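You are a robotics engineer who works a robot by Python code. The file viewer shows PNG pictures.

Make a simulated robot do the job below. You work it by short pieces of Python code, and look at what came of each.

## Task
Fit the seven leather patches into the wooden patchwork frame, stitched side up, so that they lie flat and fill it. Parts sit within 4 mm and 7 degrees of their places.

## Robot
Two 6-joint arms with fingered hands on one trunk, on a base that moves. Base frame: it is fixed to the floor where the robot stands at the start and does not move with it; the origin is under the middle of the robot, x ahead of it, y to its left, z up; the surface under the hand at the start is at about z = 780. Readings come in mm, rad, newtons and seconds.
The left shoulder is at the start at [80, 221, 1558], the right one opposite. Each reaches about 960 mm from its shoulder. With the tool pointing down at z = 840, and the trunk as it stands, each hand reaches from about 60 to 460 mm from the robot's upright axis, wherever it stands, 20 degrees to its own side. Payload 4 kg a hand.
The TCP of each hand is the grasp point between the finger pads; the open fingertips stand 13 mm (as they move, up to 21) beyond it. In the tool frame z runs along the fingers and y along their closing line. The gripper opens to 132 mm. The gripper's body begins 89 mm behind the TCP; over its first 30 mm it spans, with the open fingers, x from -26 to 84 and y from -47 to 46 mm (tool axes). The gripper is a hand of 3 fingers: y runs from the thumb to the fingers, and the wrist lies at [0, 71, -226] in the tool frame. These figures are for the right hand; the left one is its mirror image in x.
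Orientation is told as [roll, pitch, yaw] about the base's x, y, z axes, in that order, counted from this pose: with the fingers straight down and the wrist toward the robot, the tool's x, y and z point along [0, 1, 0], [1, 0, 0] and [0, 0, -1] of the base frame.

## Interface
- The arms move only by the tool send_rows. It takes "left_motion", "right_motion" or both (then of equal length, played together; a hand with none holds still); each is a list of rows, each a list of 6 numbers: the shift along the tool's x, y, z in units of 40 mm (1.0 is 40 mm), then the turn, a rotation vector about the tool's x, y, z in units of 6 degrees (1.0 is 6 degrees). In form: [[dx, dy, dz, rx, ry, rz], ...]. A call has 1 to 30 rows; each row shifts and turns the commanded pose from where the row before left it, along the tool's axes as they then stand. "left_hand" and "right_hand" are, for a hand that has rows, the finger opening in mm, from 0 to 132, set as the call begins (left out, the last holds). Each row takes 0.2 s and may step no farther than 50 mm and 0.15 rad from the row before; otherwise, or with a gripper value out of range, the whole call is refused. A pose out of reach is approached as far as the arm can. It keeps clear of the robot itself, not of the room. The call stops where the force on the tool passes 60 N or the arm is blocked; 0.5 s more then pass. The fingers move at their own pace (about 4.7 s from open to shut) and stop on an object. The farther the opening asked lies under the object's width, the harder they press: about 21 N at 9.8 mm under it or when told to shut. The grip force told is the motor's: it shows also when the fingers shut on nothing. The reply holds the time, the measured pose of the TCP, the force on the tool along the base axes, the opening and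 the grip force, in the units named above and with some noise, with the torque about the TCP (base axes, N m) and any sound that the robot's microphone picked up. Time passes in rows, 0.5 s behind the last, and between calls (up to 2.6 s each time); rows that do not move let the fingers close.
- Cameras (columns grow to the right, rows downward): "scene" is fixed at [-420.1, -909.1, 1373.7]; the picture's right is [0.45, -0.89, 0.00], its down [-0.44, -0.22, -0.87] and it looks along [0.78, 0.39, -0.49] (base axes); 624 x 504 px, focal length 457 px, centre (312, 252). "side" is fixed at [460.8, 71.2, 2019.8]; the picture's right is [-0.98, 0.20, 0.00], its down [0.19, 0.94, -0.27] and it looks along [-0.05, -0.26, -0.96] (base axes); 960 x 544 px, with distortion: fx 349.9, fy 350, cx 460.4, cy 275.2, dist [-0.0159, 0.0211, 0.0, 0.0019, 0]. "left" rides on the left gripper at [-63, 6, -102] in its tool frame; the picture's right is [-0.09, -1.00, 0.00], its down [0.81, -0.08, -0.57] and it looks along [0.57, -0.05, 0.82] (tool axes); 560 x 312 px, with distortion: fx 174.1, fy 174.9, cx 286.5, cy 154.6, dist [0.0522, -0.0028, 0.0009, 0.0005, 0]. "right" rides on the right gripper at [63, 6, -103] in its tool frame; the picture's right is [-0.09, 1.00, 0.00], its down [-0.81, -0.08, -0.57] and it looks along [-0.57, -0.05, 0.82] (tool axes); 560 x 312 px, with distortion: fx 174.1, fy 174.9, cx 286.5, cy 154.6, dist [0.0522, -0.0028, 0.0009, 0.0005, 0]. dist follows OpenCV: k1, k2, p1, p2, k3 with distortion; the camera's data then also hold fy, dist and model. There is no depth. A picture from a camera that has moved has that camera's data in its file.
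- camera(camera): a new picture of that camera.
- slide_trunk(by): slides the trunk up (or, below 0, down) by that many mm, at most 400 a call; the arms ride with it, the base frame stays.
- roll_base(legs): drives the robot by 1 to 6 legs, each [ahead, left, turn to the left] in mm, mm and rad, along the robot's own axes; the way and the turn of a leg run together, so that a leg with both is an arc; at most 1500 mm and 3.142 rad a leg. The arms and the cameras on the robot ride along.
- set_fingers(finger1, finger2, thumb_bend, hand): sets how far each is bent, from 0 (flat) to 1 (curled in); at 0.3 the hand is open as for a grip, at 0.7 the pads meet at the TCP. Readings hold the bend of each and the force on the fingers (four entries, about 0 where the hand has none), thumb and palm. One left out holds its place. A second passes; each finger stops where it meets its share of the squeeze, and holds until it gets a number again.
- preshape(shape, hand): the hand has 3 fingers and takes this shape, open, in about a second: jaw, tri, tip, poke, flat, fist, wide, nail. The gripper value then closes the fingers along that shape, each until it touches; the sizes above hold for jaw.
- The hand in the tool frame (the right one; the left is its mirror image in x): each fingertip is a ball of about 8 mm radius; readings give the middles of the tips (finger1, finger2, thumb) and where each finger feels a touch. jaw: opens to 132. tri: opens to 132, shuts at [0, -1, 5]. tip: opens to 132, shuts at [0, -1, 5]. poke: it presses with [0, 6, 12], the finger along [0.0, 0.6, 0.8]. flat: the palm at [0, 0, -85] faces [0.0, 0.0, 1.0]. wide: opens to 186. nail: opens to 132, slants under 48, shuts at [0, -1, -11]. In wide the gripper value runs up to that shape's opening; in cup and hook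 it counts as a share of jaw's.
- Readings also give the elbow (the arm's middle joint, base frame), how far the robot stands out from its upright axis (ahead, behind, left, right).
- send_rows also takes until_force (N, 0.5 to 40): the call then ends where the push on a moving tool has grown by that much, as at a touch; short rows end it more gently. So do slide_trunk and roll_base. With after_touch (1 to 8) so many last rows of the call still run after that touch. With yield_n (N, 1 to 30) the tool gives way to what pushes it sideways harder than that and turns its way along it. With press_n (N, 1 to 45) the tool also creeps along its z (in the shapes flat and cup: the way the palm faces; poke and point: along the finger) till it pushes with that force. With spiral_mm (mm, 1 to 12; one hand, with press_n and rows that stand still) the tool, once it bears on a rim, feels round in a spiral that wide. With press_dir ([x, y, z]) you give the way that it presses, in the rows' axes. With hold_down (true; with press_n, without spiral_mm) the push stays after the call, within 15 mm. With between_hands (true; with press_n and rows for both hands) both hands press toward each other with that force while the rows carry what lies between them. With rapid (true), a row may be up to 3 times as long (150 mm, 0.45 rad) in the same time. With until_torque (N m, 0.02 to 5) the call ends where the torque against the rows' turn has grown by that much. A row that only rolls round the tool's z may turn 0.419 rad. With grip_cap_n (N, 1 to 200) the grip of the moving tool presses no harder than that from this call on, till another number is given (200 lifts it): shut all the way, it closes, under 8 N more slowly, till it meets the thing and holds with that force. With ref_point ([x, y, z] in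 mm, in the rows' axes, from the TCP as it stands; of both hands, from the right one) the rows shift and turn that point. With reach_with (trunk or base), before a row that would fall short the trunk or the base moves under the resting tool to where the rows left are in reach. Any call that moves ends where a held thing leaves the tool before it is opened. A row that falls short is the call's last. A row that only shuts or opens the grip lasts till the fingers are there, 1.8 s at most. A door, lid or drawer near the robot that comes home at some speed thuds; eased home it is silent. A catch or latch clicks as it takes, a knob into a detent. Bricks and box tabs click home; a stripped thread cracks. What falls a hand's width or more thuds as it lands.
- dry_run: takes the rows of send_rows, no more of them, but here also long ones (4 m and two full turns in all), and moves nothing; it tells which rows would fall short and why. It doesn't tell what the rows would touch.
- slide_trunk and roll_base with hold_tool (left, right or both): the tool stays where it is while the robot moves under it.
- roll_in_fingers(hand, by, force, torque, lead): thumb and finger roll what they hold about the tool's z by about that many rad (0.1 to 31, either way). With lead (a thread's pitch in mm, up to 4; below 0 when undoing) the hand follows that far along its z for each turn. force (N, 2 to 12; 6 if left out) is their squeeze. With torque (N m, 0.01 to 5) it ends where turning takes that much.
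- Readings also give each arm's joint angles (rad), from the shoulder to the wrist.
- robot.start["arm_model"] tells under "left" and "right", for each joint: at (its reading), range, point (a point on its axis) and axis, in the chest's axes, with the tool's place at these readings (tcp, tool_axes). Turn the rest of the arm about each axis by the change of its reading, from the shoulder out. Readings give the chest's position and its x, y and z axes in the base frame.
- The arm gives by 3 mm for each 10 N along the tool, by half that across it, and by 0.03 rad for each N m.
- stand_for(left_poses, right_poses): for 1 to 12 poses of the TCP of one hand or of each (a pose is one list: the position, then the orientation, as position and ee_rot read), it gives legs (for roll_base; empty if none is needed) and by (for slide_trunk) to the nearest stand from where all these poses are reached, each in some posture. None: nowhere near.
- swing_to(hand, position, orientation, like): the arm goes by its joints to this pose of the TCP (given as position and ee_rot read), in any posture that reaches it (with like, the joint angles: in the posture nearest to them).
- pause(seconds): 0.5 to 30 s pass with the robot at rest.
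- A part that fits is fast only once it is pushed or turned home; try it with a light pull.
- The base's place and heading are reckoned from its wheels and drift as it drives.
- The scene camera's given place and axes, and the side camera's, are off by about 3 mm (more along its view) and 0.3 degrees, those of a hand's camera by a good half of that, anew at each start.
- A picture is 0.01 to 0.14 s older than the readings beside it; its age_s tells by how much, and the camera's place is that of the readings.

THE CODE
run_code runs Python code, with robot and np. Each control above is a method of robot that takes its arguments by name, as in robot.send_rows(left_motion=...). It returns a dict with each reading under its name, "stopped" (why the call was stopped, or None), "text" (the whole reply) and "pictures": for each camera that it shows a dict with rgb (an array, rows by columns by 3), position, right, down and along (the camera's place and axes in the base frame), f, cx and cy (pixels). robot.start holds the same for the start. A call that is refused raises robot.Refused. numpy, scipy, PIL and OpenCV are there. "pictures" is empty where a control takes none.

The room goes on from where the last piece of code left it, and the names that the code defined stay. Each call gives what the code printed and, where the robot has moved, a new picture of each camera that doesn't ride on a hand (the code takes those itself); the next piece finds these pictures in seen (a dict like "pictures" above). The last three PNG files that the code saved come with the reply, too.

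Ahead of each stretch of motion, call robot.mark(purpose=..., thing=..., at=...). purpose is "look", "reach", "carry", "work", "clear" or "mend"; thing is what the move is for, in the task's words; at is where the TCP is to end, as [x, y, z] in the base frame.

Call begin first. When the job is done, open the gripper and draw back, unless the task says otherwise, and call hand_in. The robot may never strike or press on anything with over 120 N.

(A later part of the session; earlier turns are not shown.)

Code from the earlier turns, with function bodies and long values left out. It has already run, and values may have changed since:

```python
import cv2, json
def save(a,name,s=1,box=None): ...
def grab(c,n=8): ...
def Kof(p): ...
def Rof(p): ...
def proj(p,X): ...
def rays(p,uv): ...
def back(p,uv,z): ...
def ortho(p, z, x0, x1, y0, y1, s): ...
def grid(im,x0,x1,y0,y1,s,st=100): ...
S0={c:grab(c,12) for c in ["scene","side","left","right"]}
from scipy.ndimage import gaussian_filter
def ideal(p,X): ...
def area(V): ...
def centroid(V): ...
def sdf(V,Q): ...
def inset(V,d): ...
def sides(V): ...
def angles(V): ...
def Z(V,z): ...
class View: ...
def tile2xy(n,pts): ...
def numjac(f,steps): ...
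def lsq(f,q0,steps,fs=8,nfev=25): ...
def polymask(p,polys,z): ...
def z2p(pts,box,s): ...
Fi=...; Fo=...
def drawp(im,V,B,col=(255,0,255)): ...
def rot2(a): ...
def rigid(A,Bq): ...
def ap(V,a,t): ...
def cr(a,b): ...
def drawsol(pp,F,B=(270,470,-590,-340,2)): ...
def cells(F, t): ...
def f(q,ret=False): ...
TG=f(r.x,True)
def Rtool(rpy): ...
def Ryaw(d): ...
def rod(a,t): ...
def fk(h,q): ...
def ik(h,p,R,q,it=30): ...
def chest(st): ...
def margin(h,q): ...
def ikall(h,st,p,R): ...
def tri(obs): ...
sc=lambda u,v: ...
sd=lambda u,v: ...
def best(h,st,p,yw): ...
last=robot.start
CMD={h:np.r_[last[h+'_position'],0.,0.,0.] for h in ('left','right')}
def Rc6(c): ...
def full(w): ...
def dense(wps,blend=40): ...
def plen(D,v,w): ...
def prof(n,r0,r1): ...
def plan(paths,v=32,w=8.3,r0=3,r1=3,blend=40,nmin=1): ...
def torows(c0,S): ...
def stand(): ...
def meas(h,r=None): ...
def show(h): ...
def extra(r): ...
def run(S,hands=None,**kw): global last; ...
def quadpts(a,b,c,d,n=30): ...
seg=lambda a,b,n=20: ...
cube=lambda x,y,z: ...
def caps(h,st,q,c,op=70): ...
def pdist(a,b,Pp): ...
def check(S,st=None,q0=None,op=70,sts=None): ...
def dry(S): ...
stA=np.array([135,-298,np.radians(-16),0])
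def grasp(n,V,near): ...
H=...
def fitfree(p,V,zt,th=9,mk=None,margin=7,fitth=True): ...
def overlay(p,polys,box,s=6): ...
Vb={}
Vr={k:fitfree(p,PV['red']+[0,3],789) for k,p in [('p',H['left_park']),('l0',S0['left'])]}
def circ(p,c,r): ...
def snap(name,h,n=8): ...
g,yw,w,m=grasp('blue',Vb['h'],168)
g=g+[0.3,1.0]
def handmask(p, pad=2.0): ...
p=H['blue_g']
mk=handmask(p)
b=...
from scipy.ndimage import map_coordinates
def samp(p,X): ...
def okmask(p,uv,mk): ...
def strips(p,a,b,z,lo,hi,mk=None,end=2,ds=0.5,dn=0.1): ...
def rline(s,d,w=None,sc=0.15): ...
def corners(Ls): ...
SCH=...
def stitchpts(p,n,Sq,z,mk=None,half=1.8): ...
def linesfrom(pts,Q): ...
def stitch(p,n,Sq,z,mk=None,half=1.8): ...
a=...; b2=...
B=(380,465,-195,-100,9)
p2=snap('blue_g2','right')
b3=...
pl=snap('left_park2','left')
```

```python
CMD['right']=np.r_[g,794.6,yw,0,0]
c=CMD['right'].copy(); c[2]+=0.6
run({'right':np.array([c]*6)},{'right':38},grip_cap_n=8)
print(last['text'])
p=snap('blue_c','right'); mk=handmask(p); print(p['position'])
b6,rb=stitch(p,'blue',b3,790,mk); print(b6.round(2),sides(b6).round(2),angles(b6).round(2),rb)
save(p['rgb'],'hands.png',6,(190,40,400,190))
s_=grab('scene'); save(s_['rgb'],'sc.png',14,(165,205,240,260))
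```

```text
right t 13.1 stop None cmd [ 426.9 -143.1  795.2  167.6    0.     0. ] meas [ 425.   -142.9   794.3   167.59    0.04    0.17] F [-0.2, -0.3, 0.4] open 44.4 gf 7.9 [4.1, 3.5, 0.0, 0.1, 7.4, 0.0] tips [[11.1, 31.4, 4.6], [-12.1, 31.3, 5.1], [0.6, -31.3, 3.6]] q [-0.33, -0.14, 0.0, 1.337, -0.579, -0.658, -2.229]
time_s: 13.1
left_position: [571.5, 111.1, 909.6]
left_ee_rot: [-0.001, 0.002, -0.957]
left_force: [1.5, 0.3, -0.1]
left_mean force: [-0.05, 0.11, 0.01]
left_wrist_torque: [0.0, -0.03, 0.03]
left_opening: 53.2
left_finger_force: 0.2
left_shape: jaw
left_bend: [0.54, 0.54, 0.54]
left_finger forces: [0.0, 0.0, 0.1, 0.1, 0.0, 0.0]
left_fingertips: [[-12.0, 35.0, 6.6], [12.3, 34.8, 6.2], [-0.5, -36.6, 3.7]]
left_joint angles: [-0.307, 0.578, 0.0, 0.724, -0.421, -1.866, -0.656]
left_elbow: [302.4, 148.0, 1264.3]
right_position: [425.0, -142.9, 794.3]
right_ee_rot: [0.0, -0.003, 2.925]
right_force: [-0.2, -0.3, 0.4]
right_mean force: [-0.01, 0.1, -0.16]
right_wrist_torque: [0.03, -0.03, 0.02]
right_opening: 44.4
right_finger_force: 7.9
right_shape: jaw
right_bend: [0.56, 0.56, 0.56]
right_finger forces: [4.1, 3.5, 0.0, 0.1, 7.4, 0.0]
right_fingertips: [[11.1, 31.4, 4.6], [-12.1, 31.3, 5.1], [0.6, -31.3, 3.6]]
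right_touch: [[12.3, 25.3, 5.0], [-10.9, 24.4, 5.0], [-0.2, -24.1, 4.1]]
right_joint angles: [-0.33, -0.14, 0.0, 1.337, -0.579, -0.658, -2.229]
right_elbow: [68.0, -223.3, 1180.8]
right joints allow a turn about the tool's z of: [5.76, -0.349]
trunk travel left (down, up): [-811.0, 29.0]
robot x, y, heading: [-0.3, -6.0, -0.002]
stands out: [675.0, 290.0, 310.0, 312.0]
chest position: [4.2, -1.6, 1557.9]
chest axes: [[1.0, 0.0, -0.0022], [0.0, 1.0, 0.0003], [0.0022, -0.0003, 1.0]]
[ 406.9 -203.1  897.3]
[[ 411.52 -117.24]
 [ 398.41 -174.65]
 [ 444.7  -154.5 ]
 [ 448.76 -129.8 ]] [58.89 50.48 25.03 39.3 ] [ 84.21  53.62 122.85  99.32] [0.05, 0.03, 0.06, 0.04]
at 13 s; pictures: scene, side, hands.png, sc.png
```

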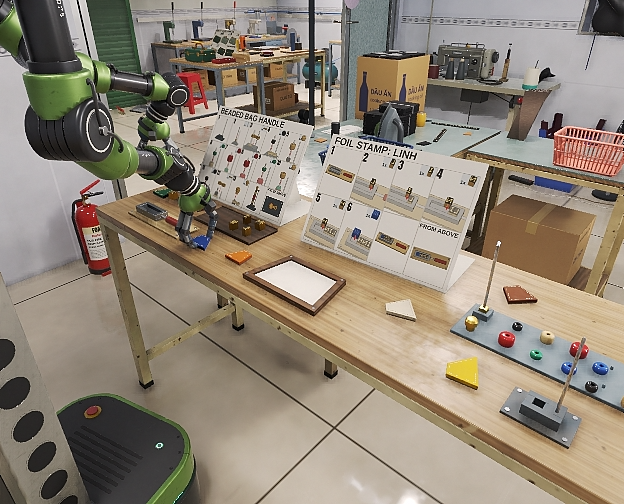

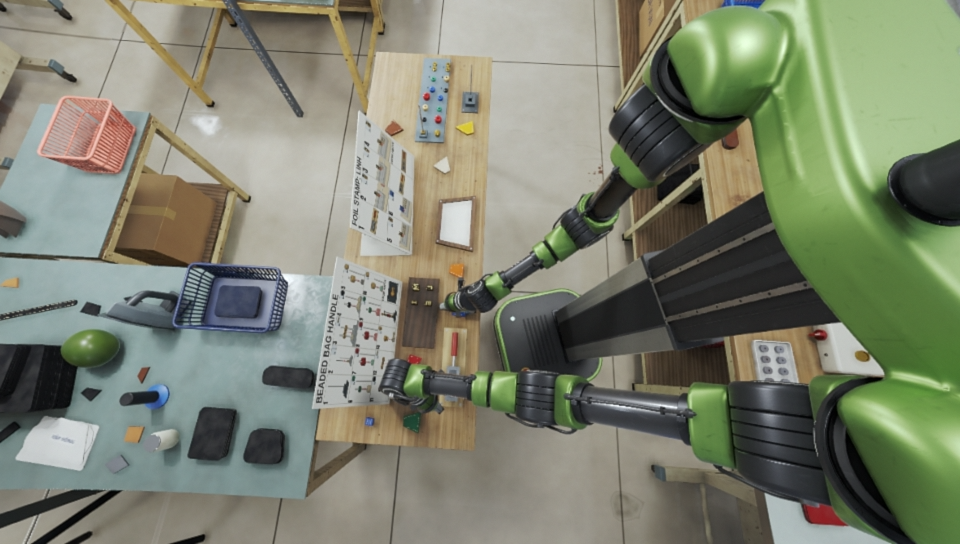

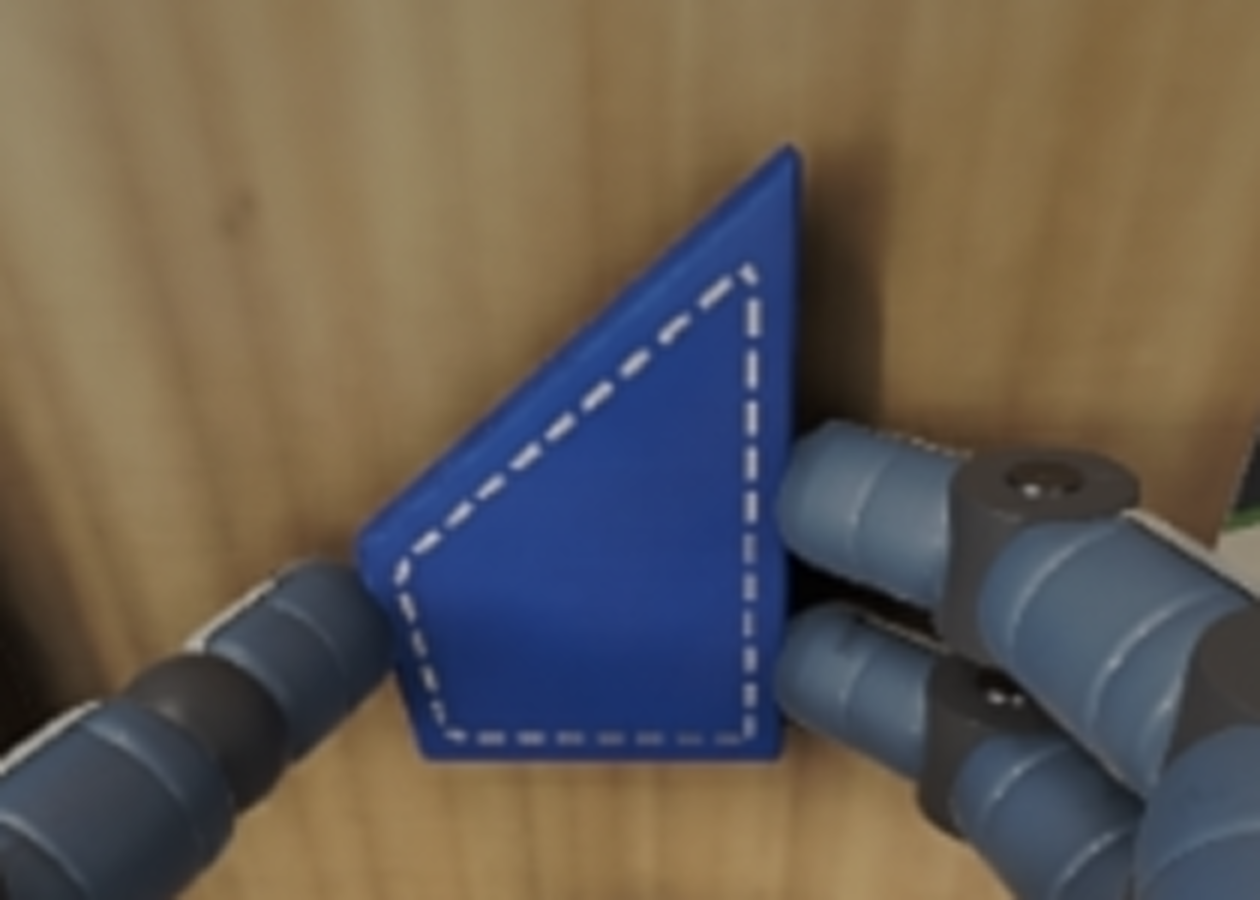

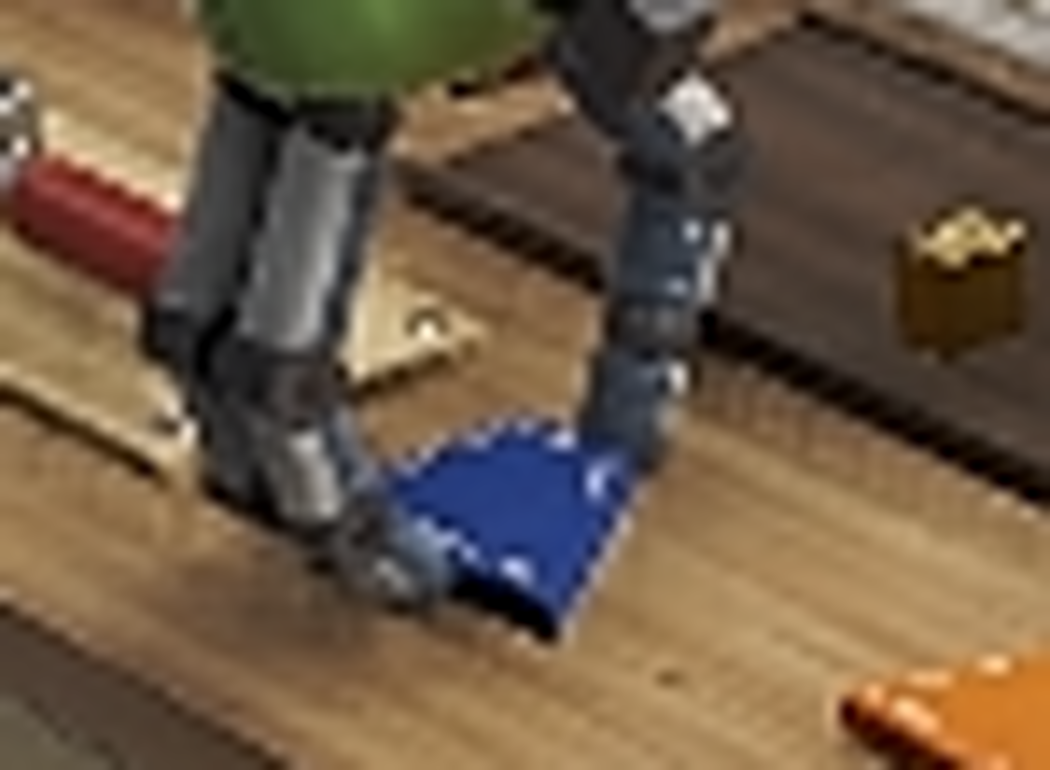

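```python
B=(370,560,-260,0,4)
ims=[ortho(H[k],782,*B) for k in ('blue_h','blue_g','right0','left0')]
save(np.vstack([np.hstack([grid(a,*B,20) for a in ims[:2]]),np.hstack([grid(a,*B,20) for a in ims[2:]])]),'o.png')
```

```text
at 13 s; pictures: none, as the robot has not moved
```

View /workdir/runs/start0/o.png

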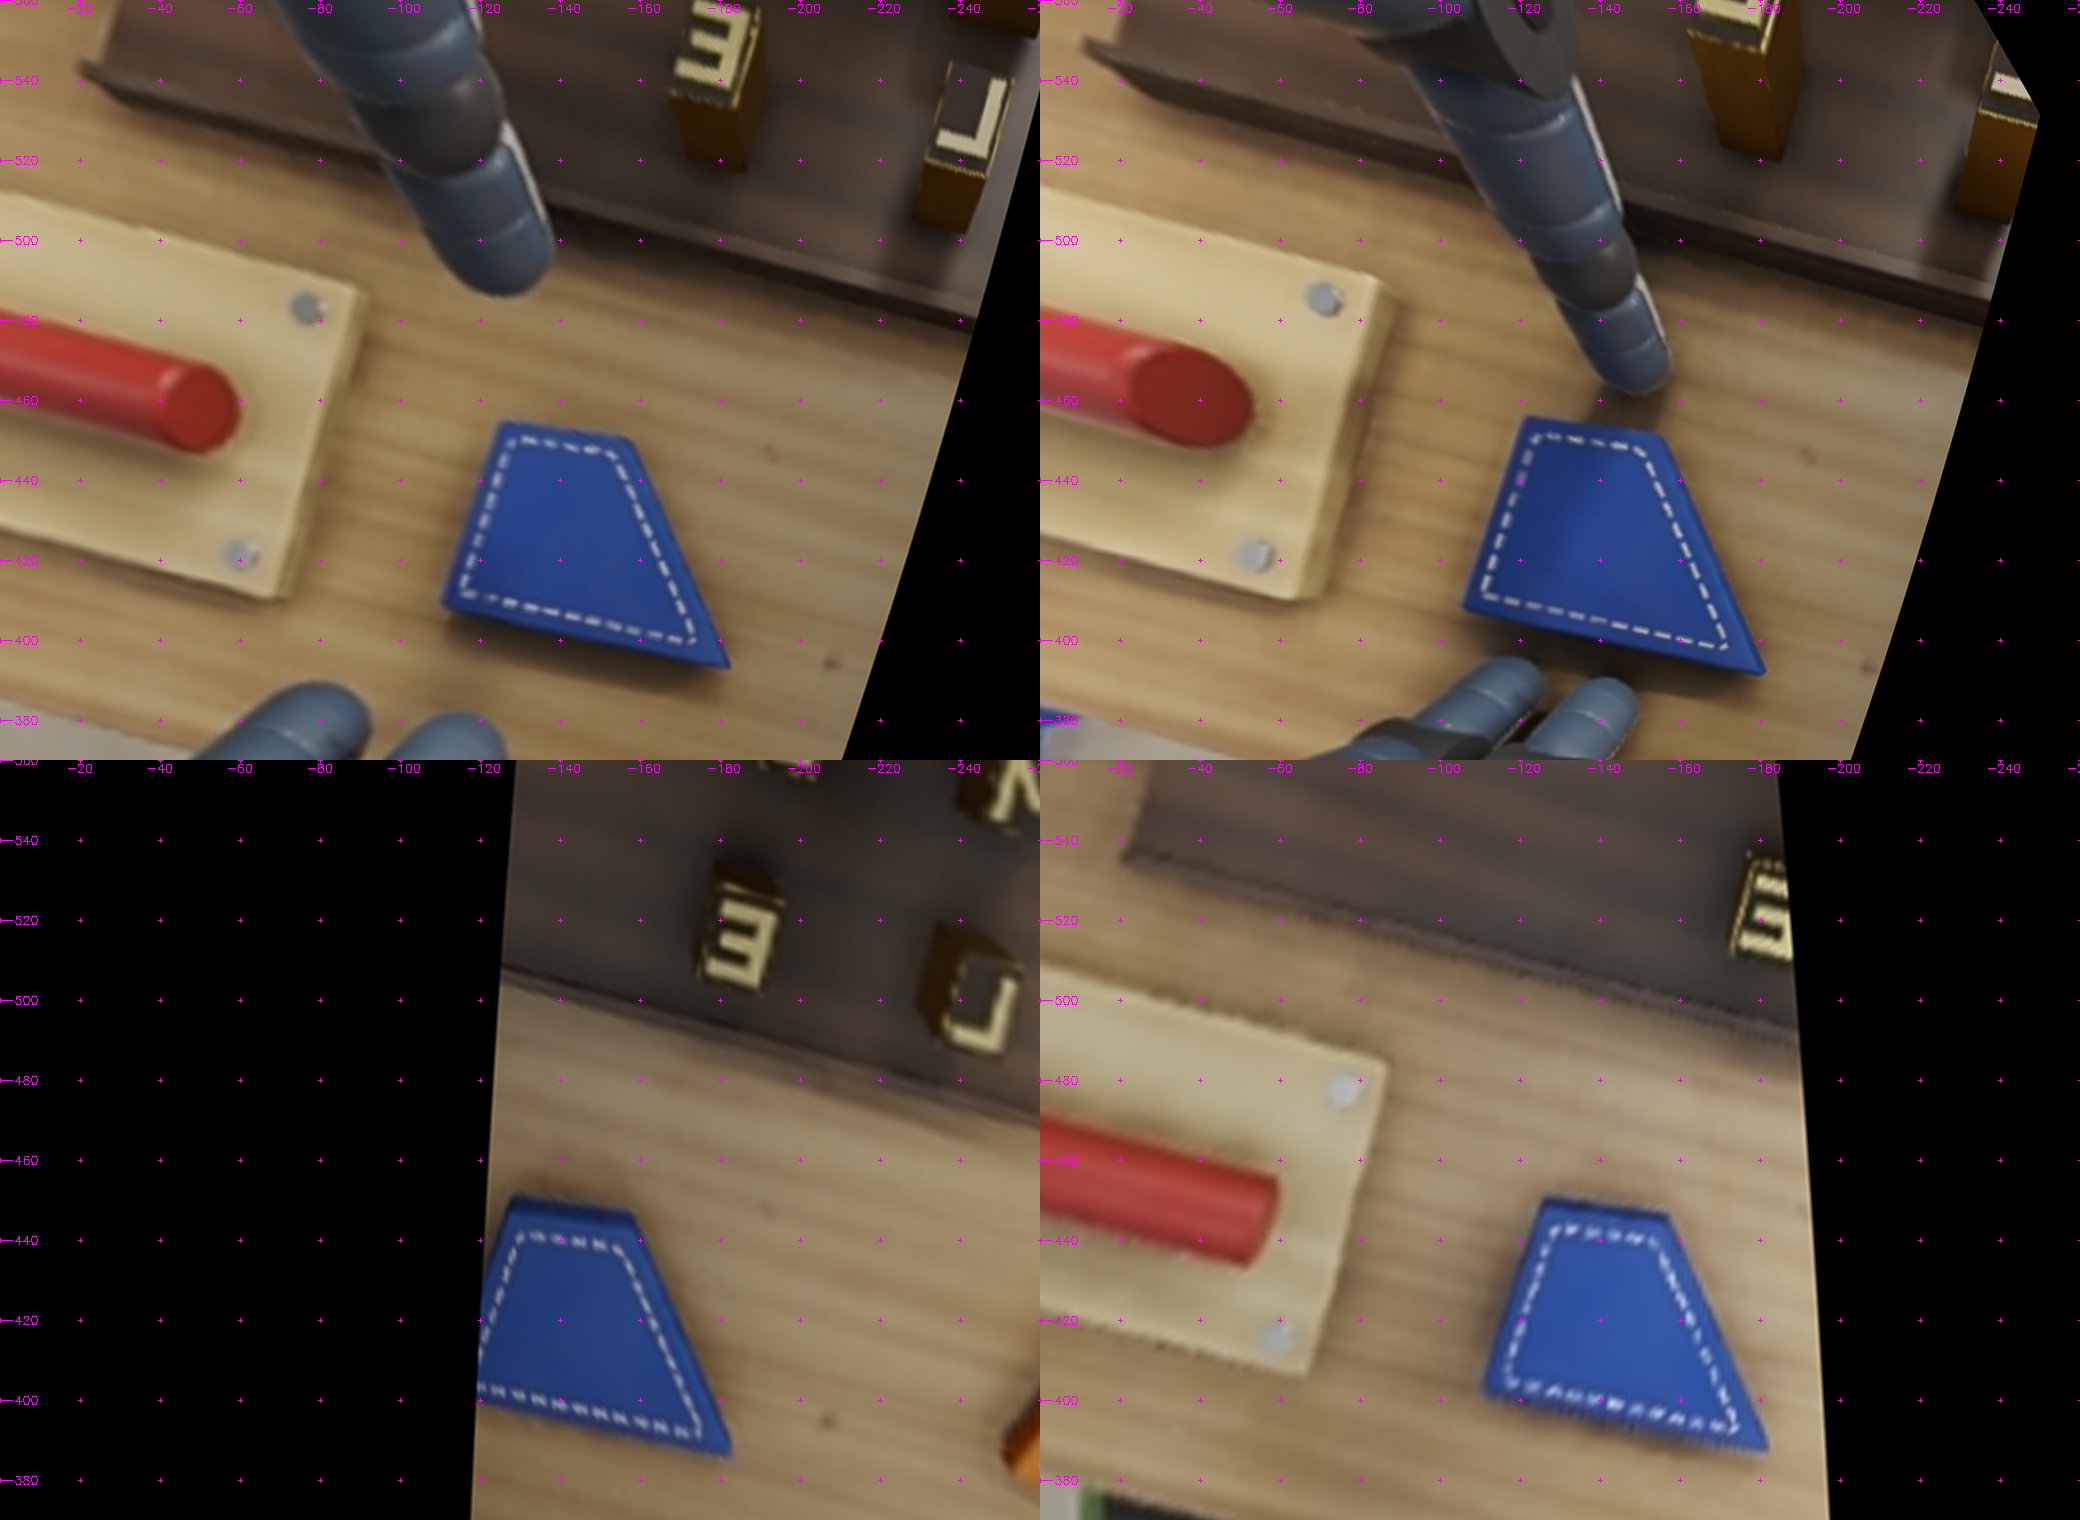

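```python
ga=np.radians(-14.6); eg=np.array([np.cos(ga),np.sin(ga)]); el=np.array([-np.sin(ga),np.cos(ga)])
def patchim(p,c,z,hw,hl,sh=(0,0)):
    a=np.arange(-hw,hw+.01,0.5); l=np.arange(-hl,hl+.01,0.5)
    XY=np.array(c)+(a[:,None,None]+sh[0])*eg+(l[None,:,None]+sh[1])*el
    I,_=samp(p,np.concatenate([XY,np.full(XY.shape[:2]+(1,),z)],-1)); g_=np.log(I.mean(-1))
    g_=gaussian_filter(g_,1.5)-gaussian_filter(g_,7); return (g_-g_.mean())/g_.std()
from scipy.optimize import minimize
for c,hw,hl in [((446.5,-192.5),7,7),((394,-207),6,4),((420,-200),10,8),((465,-205),8,10),((460,-180),10,8),((470,-110),8,10),((440,-100),10,8),((405,-88),10,8)]:
    o=[]
    for k in ('blue_g','blue_c','right0'):
        A=patchim(H['blue_h'],c,782,hw,hl); r=minimize(lambda s:-(A*patchim(H[k],c,782,hw,hl,s)).mean()+1e-3*s[1]**2,[0.1,0.1],method='Nelder-Mead',options=dict(initial_simplex=[[0,0],[1,0],[0,1]],xatol=0.01))
        o.append((k,r.x.round(2).tolist(),round(-r.fun,2)))
    print(c,round((np.array(c)-[406,-204])@eg,1),round((np.array(c)-[406,-204])@el,1),o)
```

```text
(446.5, -192.5) 36.3 21.3 [('blue_g', [-0.64, 0.5], np.float64(0.98)), ('blue_c', [0.12, 0.52], np.float64(0.97)), ('right0', [0.73, 1.02], np.float64(0.96))]
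(394, -207) -10.9 -5.9 [('blue_g', [-1.19, 0.38], np.float64(1.0)), ('blue_c', [-0.03, 0.6], np.float64(1.0)), ('right0', [0.25, 0.95], np.float64(0.99))]
(420, -200) 12.5 7.4 [('blue_g', [-0.87, 0.28], np.float64(0.99)), ('blue_c', [0.06, 0.41], np.float64(0.99)), ('right0', [0.57, 0.84], np.float64(0.96))]
(465, -205) 57.3 13.9 [('blue_g', [-0.44, 0.27], np.float64(0.95)), ('blue_c', [0.11, 0.29], np.float64(0.94)), ('right0', [1.45, -4.44], np.float64(0.93))]
(460, -180) 46.2 36.8 [('blue_g', [-0.49, -0.38], np.float64(0.93)), ('blue_c', [0.13, -1.02], np.float64(0.93)), ('right0', [0.87, 0.12], np.float64(0.95))]
(470, -110) 38.2 107.1 [('blue_g', [-0.18, 0.83], np.float64(0.91)), ('blue_c', [0.38, 0.2], np.float64(0.94)), ('right0', [1.94, -10.66], np.float64(0.5))]
(440, -100) 6.7 109.2 [('blue_g', [-0.72, 0.9], np.float64(0.94)), ('blue_c', [0.19, 0.51], np.float64(0.96)), ('right0', [-1.14, -1.31], np.float64(0.19))]
(405, -88) -30.2 112.0 [('blue_g', [-1.07, 1.66], np.float64(0.98)), ('blue_c', [0.01, 1.37], np.float64(0.96)), ('right0', [-8.69, -0.02], np.float64(0.28))]
at 13 s; pictures: none, as the robot has not moved
```

```python
gt,ywt,_,_=grasp('blue',TG['blue'][0],161)
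robot.mark(purpose='carry',thing='blue leather patch',at=[float(gt[0]),float(gt[1]),806.0])
c=CMD['right']
S=plan({'right':[(c[0],c[1],834,c[3]),(418,-280,838,162)]},v=24,blend=25); check(S)
run(S)
p=snap('blue_m','right'); save(p['rgb'],'hands.png',2.5); print(last.get('right_touch'))
```

```text
right rows 11 joint margin (0.16, 5, 10) max dq 0.09 clear {'letters': (27, 'th', 5)}
arm-arm (160, 'cam', 'wrist', 1)
right t 15.8 stop None cmd [ 418. -280.  838.  162.    0.    0.] meas [ 418.2  -279.2   838.1   162.32   -0.02   -0.24] F [-0.2, 0.4, -0.7] open 44.4 gf 7.8 [4.1, 3.5, 0.0, 0.0, 7.3, 0.1] tips [[11.1, 31.4, 4.6], [-12.1, 31.3, 5.1], [0.6, -31.3, 3.6]] q [0.134, -0.241, 0.0, 1.564, -0.19, -0.637, -2.855]
[[12.6, 25.8, 4.6], [-11.1, 24.2, 5.0], [0.0, -24.0, 3.7]]
at 16 s; pictures: scene, side, hands.png
```

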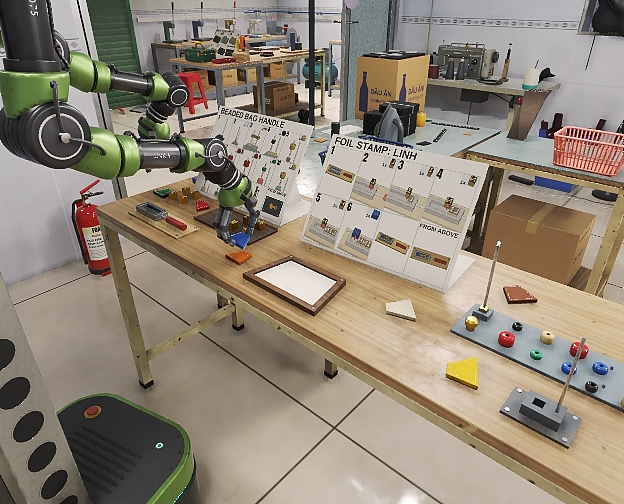

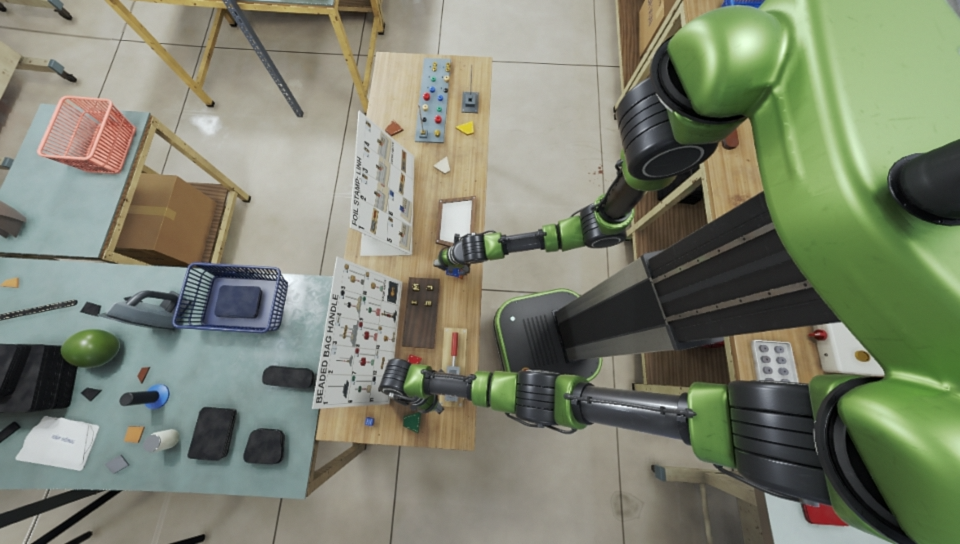

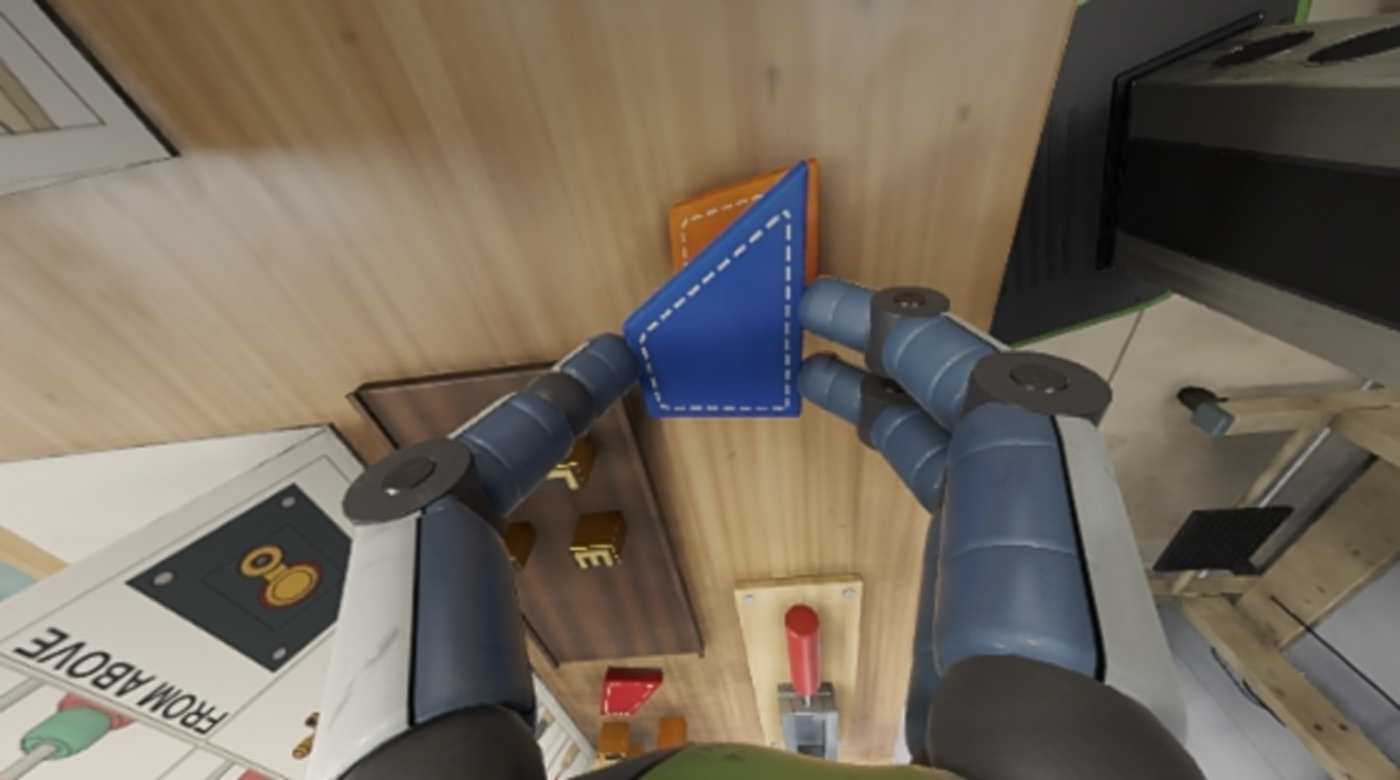

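```python
def leg(to):
    x,y,hd=last['robot x, y, heading']; D=rot2(-hd)@(np.array(to[:2])-[x,y]); th=to[2]-hd
    if abs(th)<1e-4: return [float(D[0]),float(D[1]),0.]
    Vm=np.array([[np.sin(th),-(1-np.cos(th))],[1-np.cos(th),np.sin(th)]])/th
    return [*map(float,np.linalg.solve(Vm,D)),float(th)]
L=leg(stA); print(L)
last=robot.roll_base(legs=[L],hold_tool='both'); print(last['text'])
p=snap('blue_m2','right'); pl=snap('left_park3','left'); save(np.vstack([p['rgb'],pl['rgb']]),'hands.png',2)
print(p['position'],H['blue_m']['position'],pl['position'],H['left_park2']['position'])
```

```text
[175.4534721609321, -271.0206105594397, -0.2772526803190927]
time_s: 22.9
left_position: [569.2, 106.4, 911.6]
left_ee_rot: [-0.005, -0.001, -0.955]
left_force: [0.0, -0.7, -0.2]
left_wrist_torque: [0.01, 0.01, 0.0]
left_opening: 53.2
left_finger_force: 0.0
left_shape: jaw
left_bend: [0.54, 0.54, 0.54]
left_finger forces: [0.0, 0.0, 0.0, 0.1, 0.0, 0.0]
left_fingertips: [[-12.0, 35.0, 6.6], [12.3, 34.8, 6.2], [-0.5, -36.6, 3.7]]
left_joint angles: [0.707, -0.019, 0.0, 1.569, -0.688, -1.674, -1.419]
left_elbow: [299.3, -98.3, 1181.3]
right_position: [416.3, -284.6, 838.1]
right_ee_rot: [0.001, -0.003, 2.832]
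right_force: [-0.1, -0.1, -0.2]
right_wrist_torque: [-0.02, 0.01, -0.02]
right_opening: 44.8
right_finger_force: 7.9
right_shape: jaw
right_bend: [0.57, 0.57, 0.56]
right_finger forces: [3.9, 3.7, 0.1, 0.1, 7.6, 0.0]
right_fingertips: [[12.5, 29.5, 5.0], [-11.8, 30.1, 4.7], [0.2, -31.9, 4.2]]
right_touch: [[11.7, 23.6, 3.5], [-10.5, 24.1, 5.6], [0.1, -25.4, 4.0]]
right_joint angles: [-1.215, -0.075, 0.0, 1.412, -0.716, -1.187, -1.665]
right_elbow: [158.6, -522.9, 1182.6]
trunk travel left (down, up): [-811.0, 29.0]
robot x, y, heading: [132.0, -301.9, -0.272]
stands out: [430.0, 290.0, 561.0, 311.0]
chest position: [137.1, -298.2, 1558.0]
chest axes: [[0.9626, -0.271, -0.0009], [0.271, 0.9626, -0.0013], [0.0012, 0.001, 1.0]]
[ 391.2 -342.7  942.1] [ 393.7 -338.5  941.8] [ 521.    64.6 1013.8] [ 523.5   70.8 1013.9]
at 23 s; pictures: scene, side, hands.png
```

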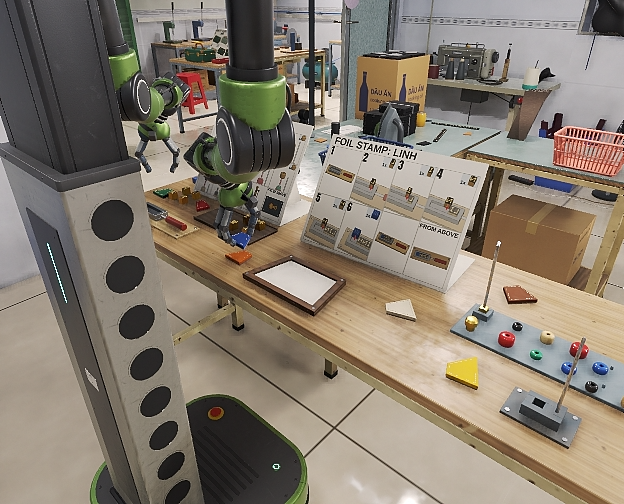

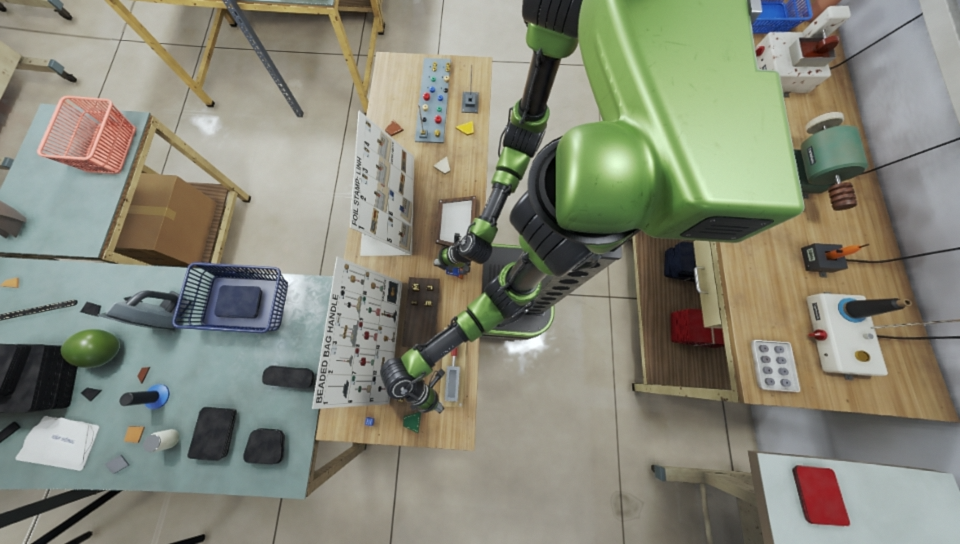

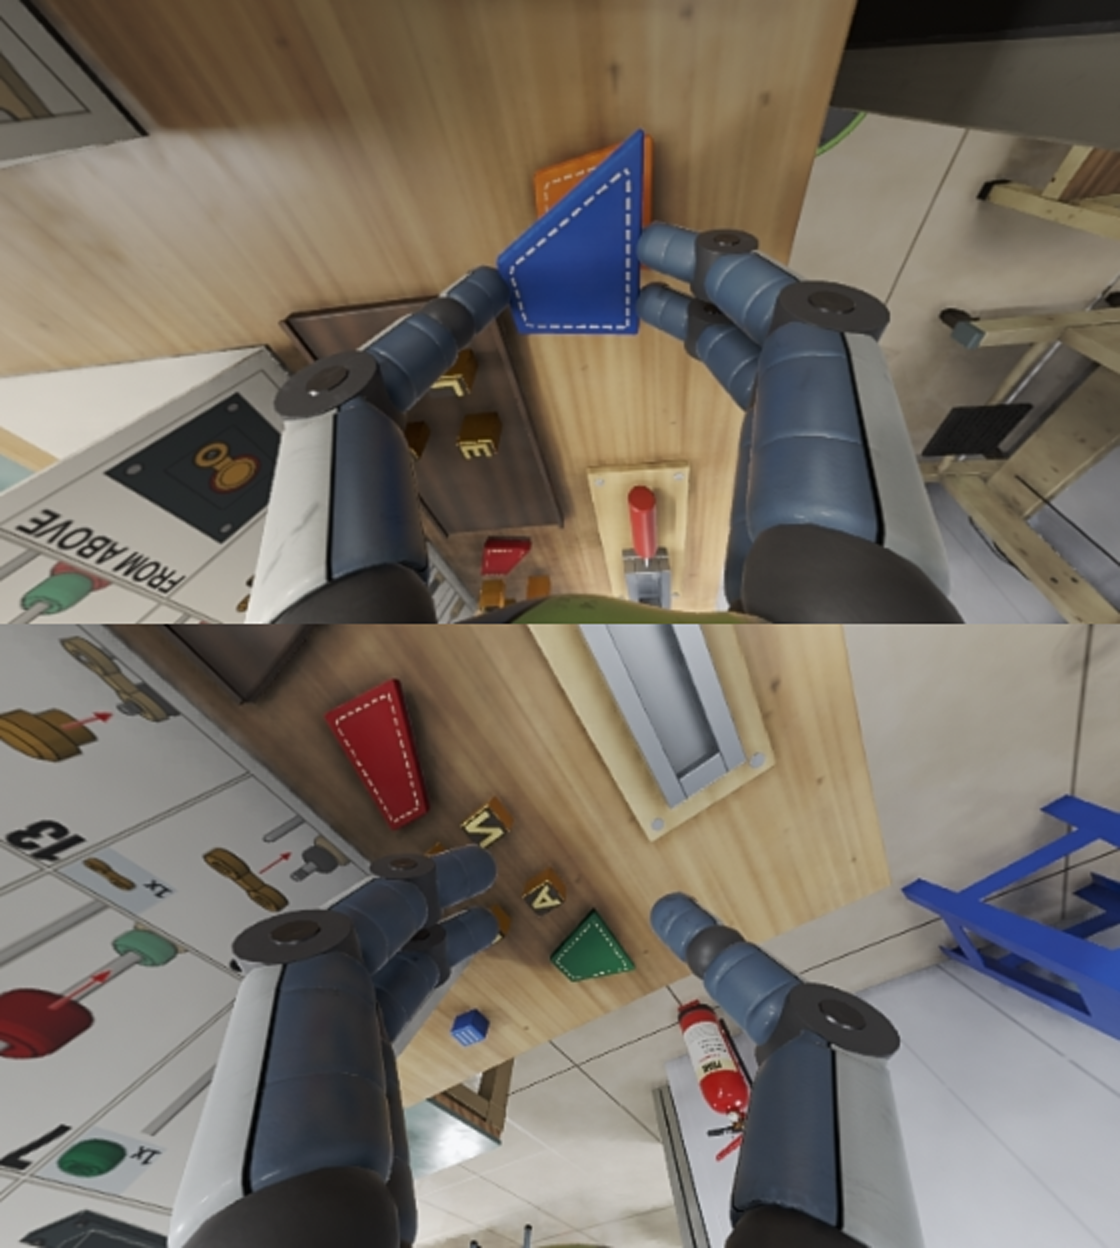

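```python
MOUNT={'right':np.array([63.2,6.1,-102.9]),'left':np.array([-63.2,6.1,-102.9])}
def tcp_from(p): return p['position']-Rtool(p['rot'])@MOUNT[p['hand']]
for c in [(397,-335),(335,-305),(540,-385)]:
    pass
kn=back(H['blue_m'],[(308,31),(385,45),(139,15)],782)[:,:2]; print(kn)
for c in kn:
    A=patchim(H['blue_m'],c,782,8,8); r=minimize(lambda s:-(A*patchim(H['blue_m2'],c,782,8,8,s)).mean(),[0.1,0.1],method='Nelder-Mead',options=dict(initial_simplex=[[0,0],[-2,0],[0,-3]],xatol=0.01)); print((r.x[0]*eg+r.x[1]*el).round(2),-r.fun)
for k in ('left_park2','left_park3'):
    r5,rb=stitch(H[k],'red',inset(Vr['p'],4.1),792,half=3.5); print(k,r5.round(2).tolist(),sides(r5).round(2),angles(r5).round(2),rb)
B=(260,490,-600,-320,4)
o=ortho(H['side1'],795,*B); drawp(o,Fi,B); drawp(o,Fo,B); save(grid(o,*B,20),'o.png')
for h,k in (('right','blue_m2'),('left','left_park3')):
    m_=meas(h); m_[:3]=(m_[:3]+tcp_from(H[k]))/2; print(m_.round(2)); m_[4:]=0; CMD[h]=m_
CMD['right'][2]=838.2
```

```text
[[ 379.90314972 -331.15832788]
 [ 329.2515871  -299.38587534]
 [ 485.99127829 -383.7793995 ]]
[-1.45 -2.09] 0.98653244972229
[-1.4  -2.32] 0.948727011680603
[-1.21 -1.7 ] 0.9886971116065979
left_park2 [[648.49, 27.49], [630.5, 35.57], [587.76, -0.7], [618.27, -17.09]] [19.72 56.05 34.64 53.85] [ 80.05 115.5   68.56  95.88] [0.07, 0.19, 0.04, 0.08]
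left_park3 [[648.3, 25.94], [631.15, 33.54], [589.39, -2.08], [618.34, -18.33]] [18.76 54.89 33.19 53.45] [ 79.82 115.62  69.77  94.79] [0.06, 0.18, 0.16, 0.1]
[ 416.12 -284.48  838.61  162.26   -0.      0.18]
[568.95 106.05 911.09 -54.72  -0.21   0.2 ]
at 23 s; pictures: o.png
```

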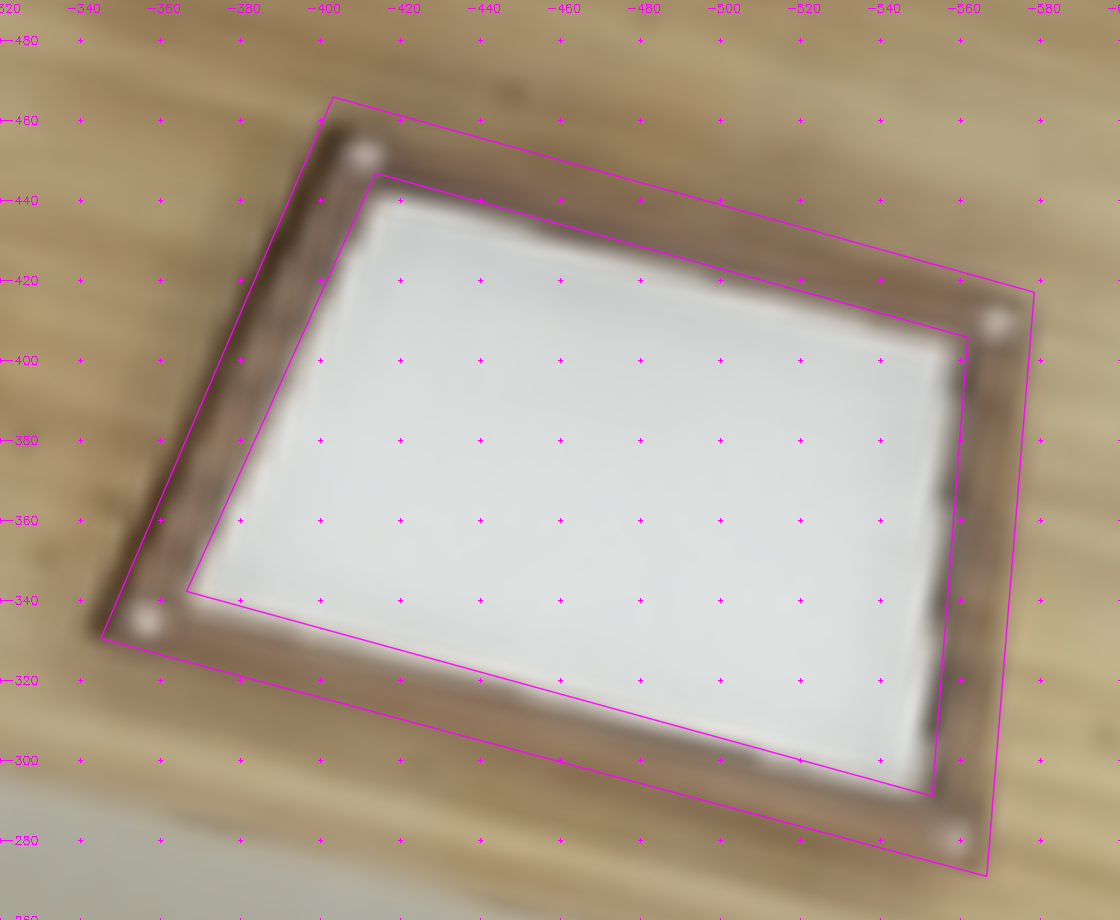

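```python
t_=gt+[-4,-2]
S=plan({'right':[(t_[0],t_[1]+8,836,ywt),(t_[0],t_[1],817,ywt)]},v=24,blend=30,r1=4); check(S)
run(S)
```

```text
right rows 10 joint margin (0.66, 0, 0) max dq 0.07 clear {}
arm-arm (100, 'upper', 'wrist', 0)
right t 25.7 stop None cmd [ 411.4 -431.1  817.   160.2    0.     0. ] meas [ 411.8  -432.8   817.5   160.54    0.01    0.36] F [-0.5, 0.3, -1.1] open 44.8 gf 7.8 [4.3, 3.6, 0.0, 0.0, 8.0, 0.0] tips [[12.5, 29.5, 5.0], [-11.8, 30.1, 4.7], [-0.4, -30.8, 4.0]] q [-0.848, -0.319, 0.0, 1.56, -0.7, -0.904, -1.878]
at 26 s; pictures: scene, side
```

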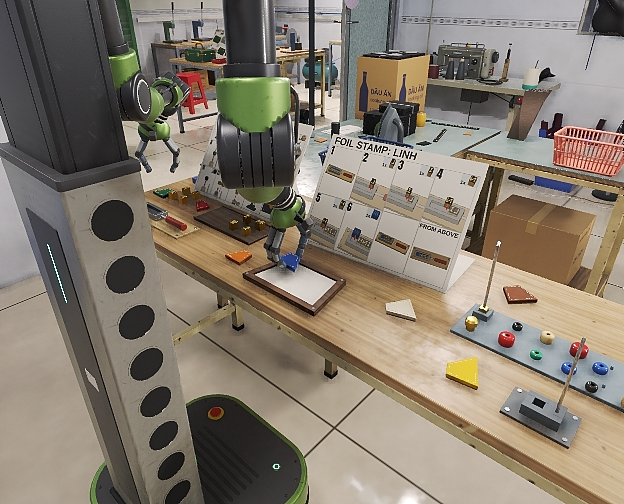

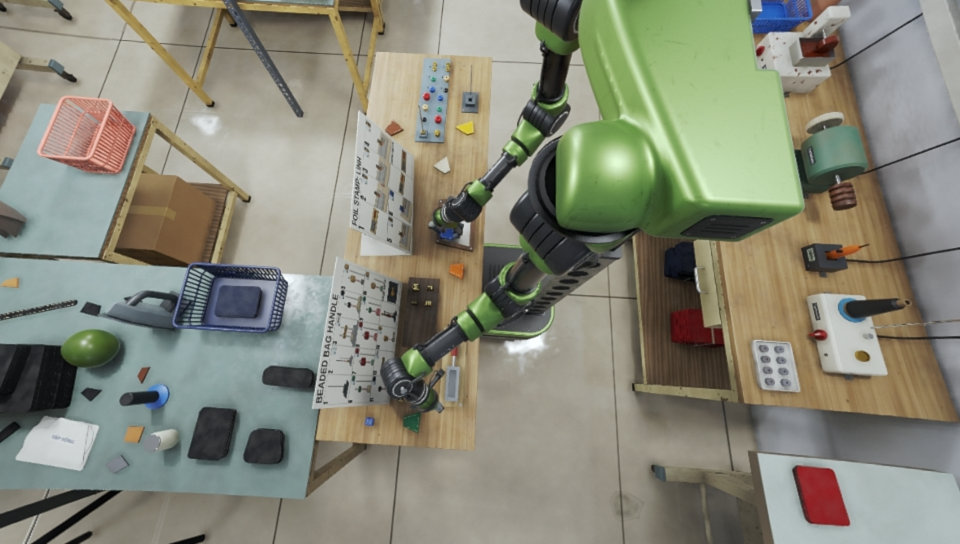

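```python
p=snap('blue_p','right'); print(tcp_from(p)); save(p['rgb'],'hands.png',3)
B=(290,480,-520,-330,5.5); save(grid(ortho(p,795,*B),*B,20),'o.png')
H['scene2']=grab('scene'); save(H['scene2']['rgb'],'sc.png',10,(230,225,355,325))
```

```text
[ 412.65219439 -431.82947375  817.73906057]
at 26 s; pictures: hands.png, o.png, sc.png
```

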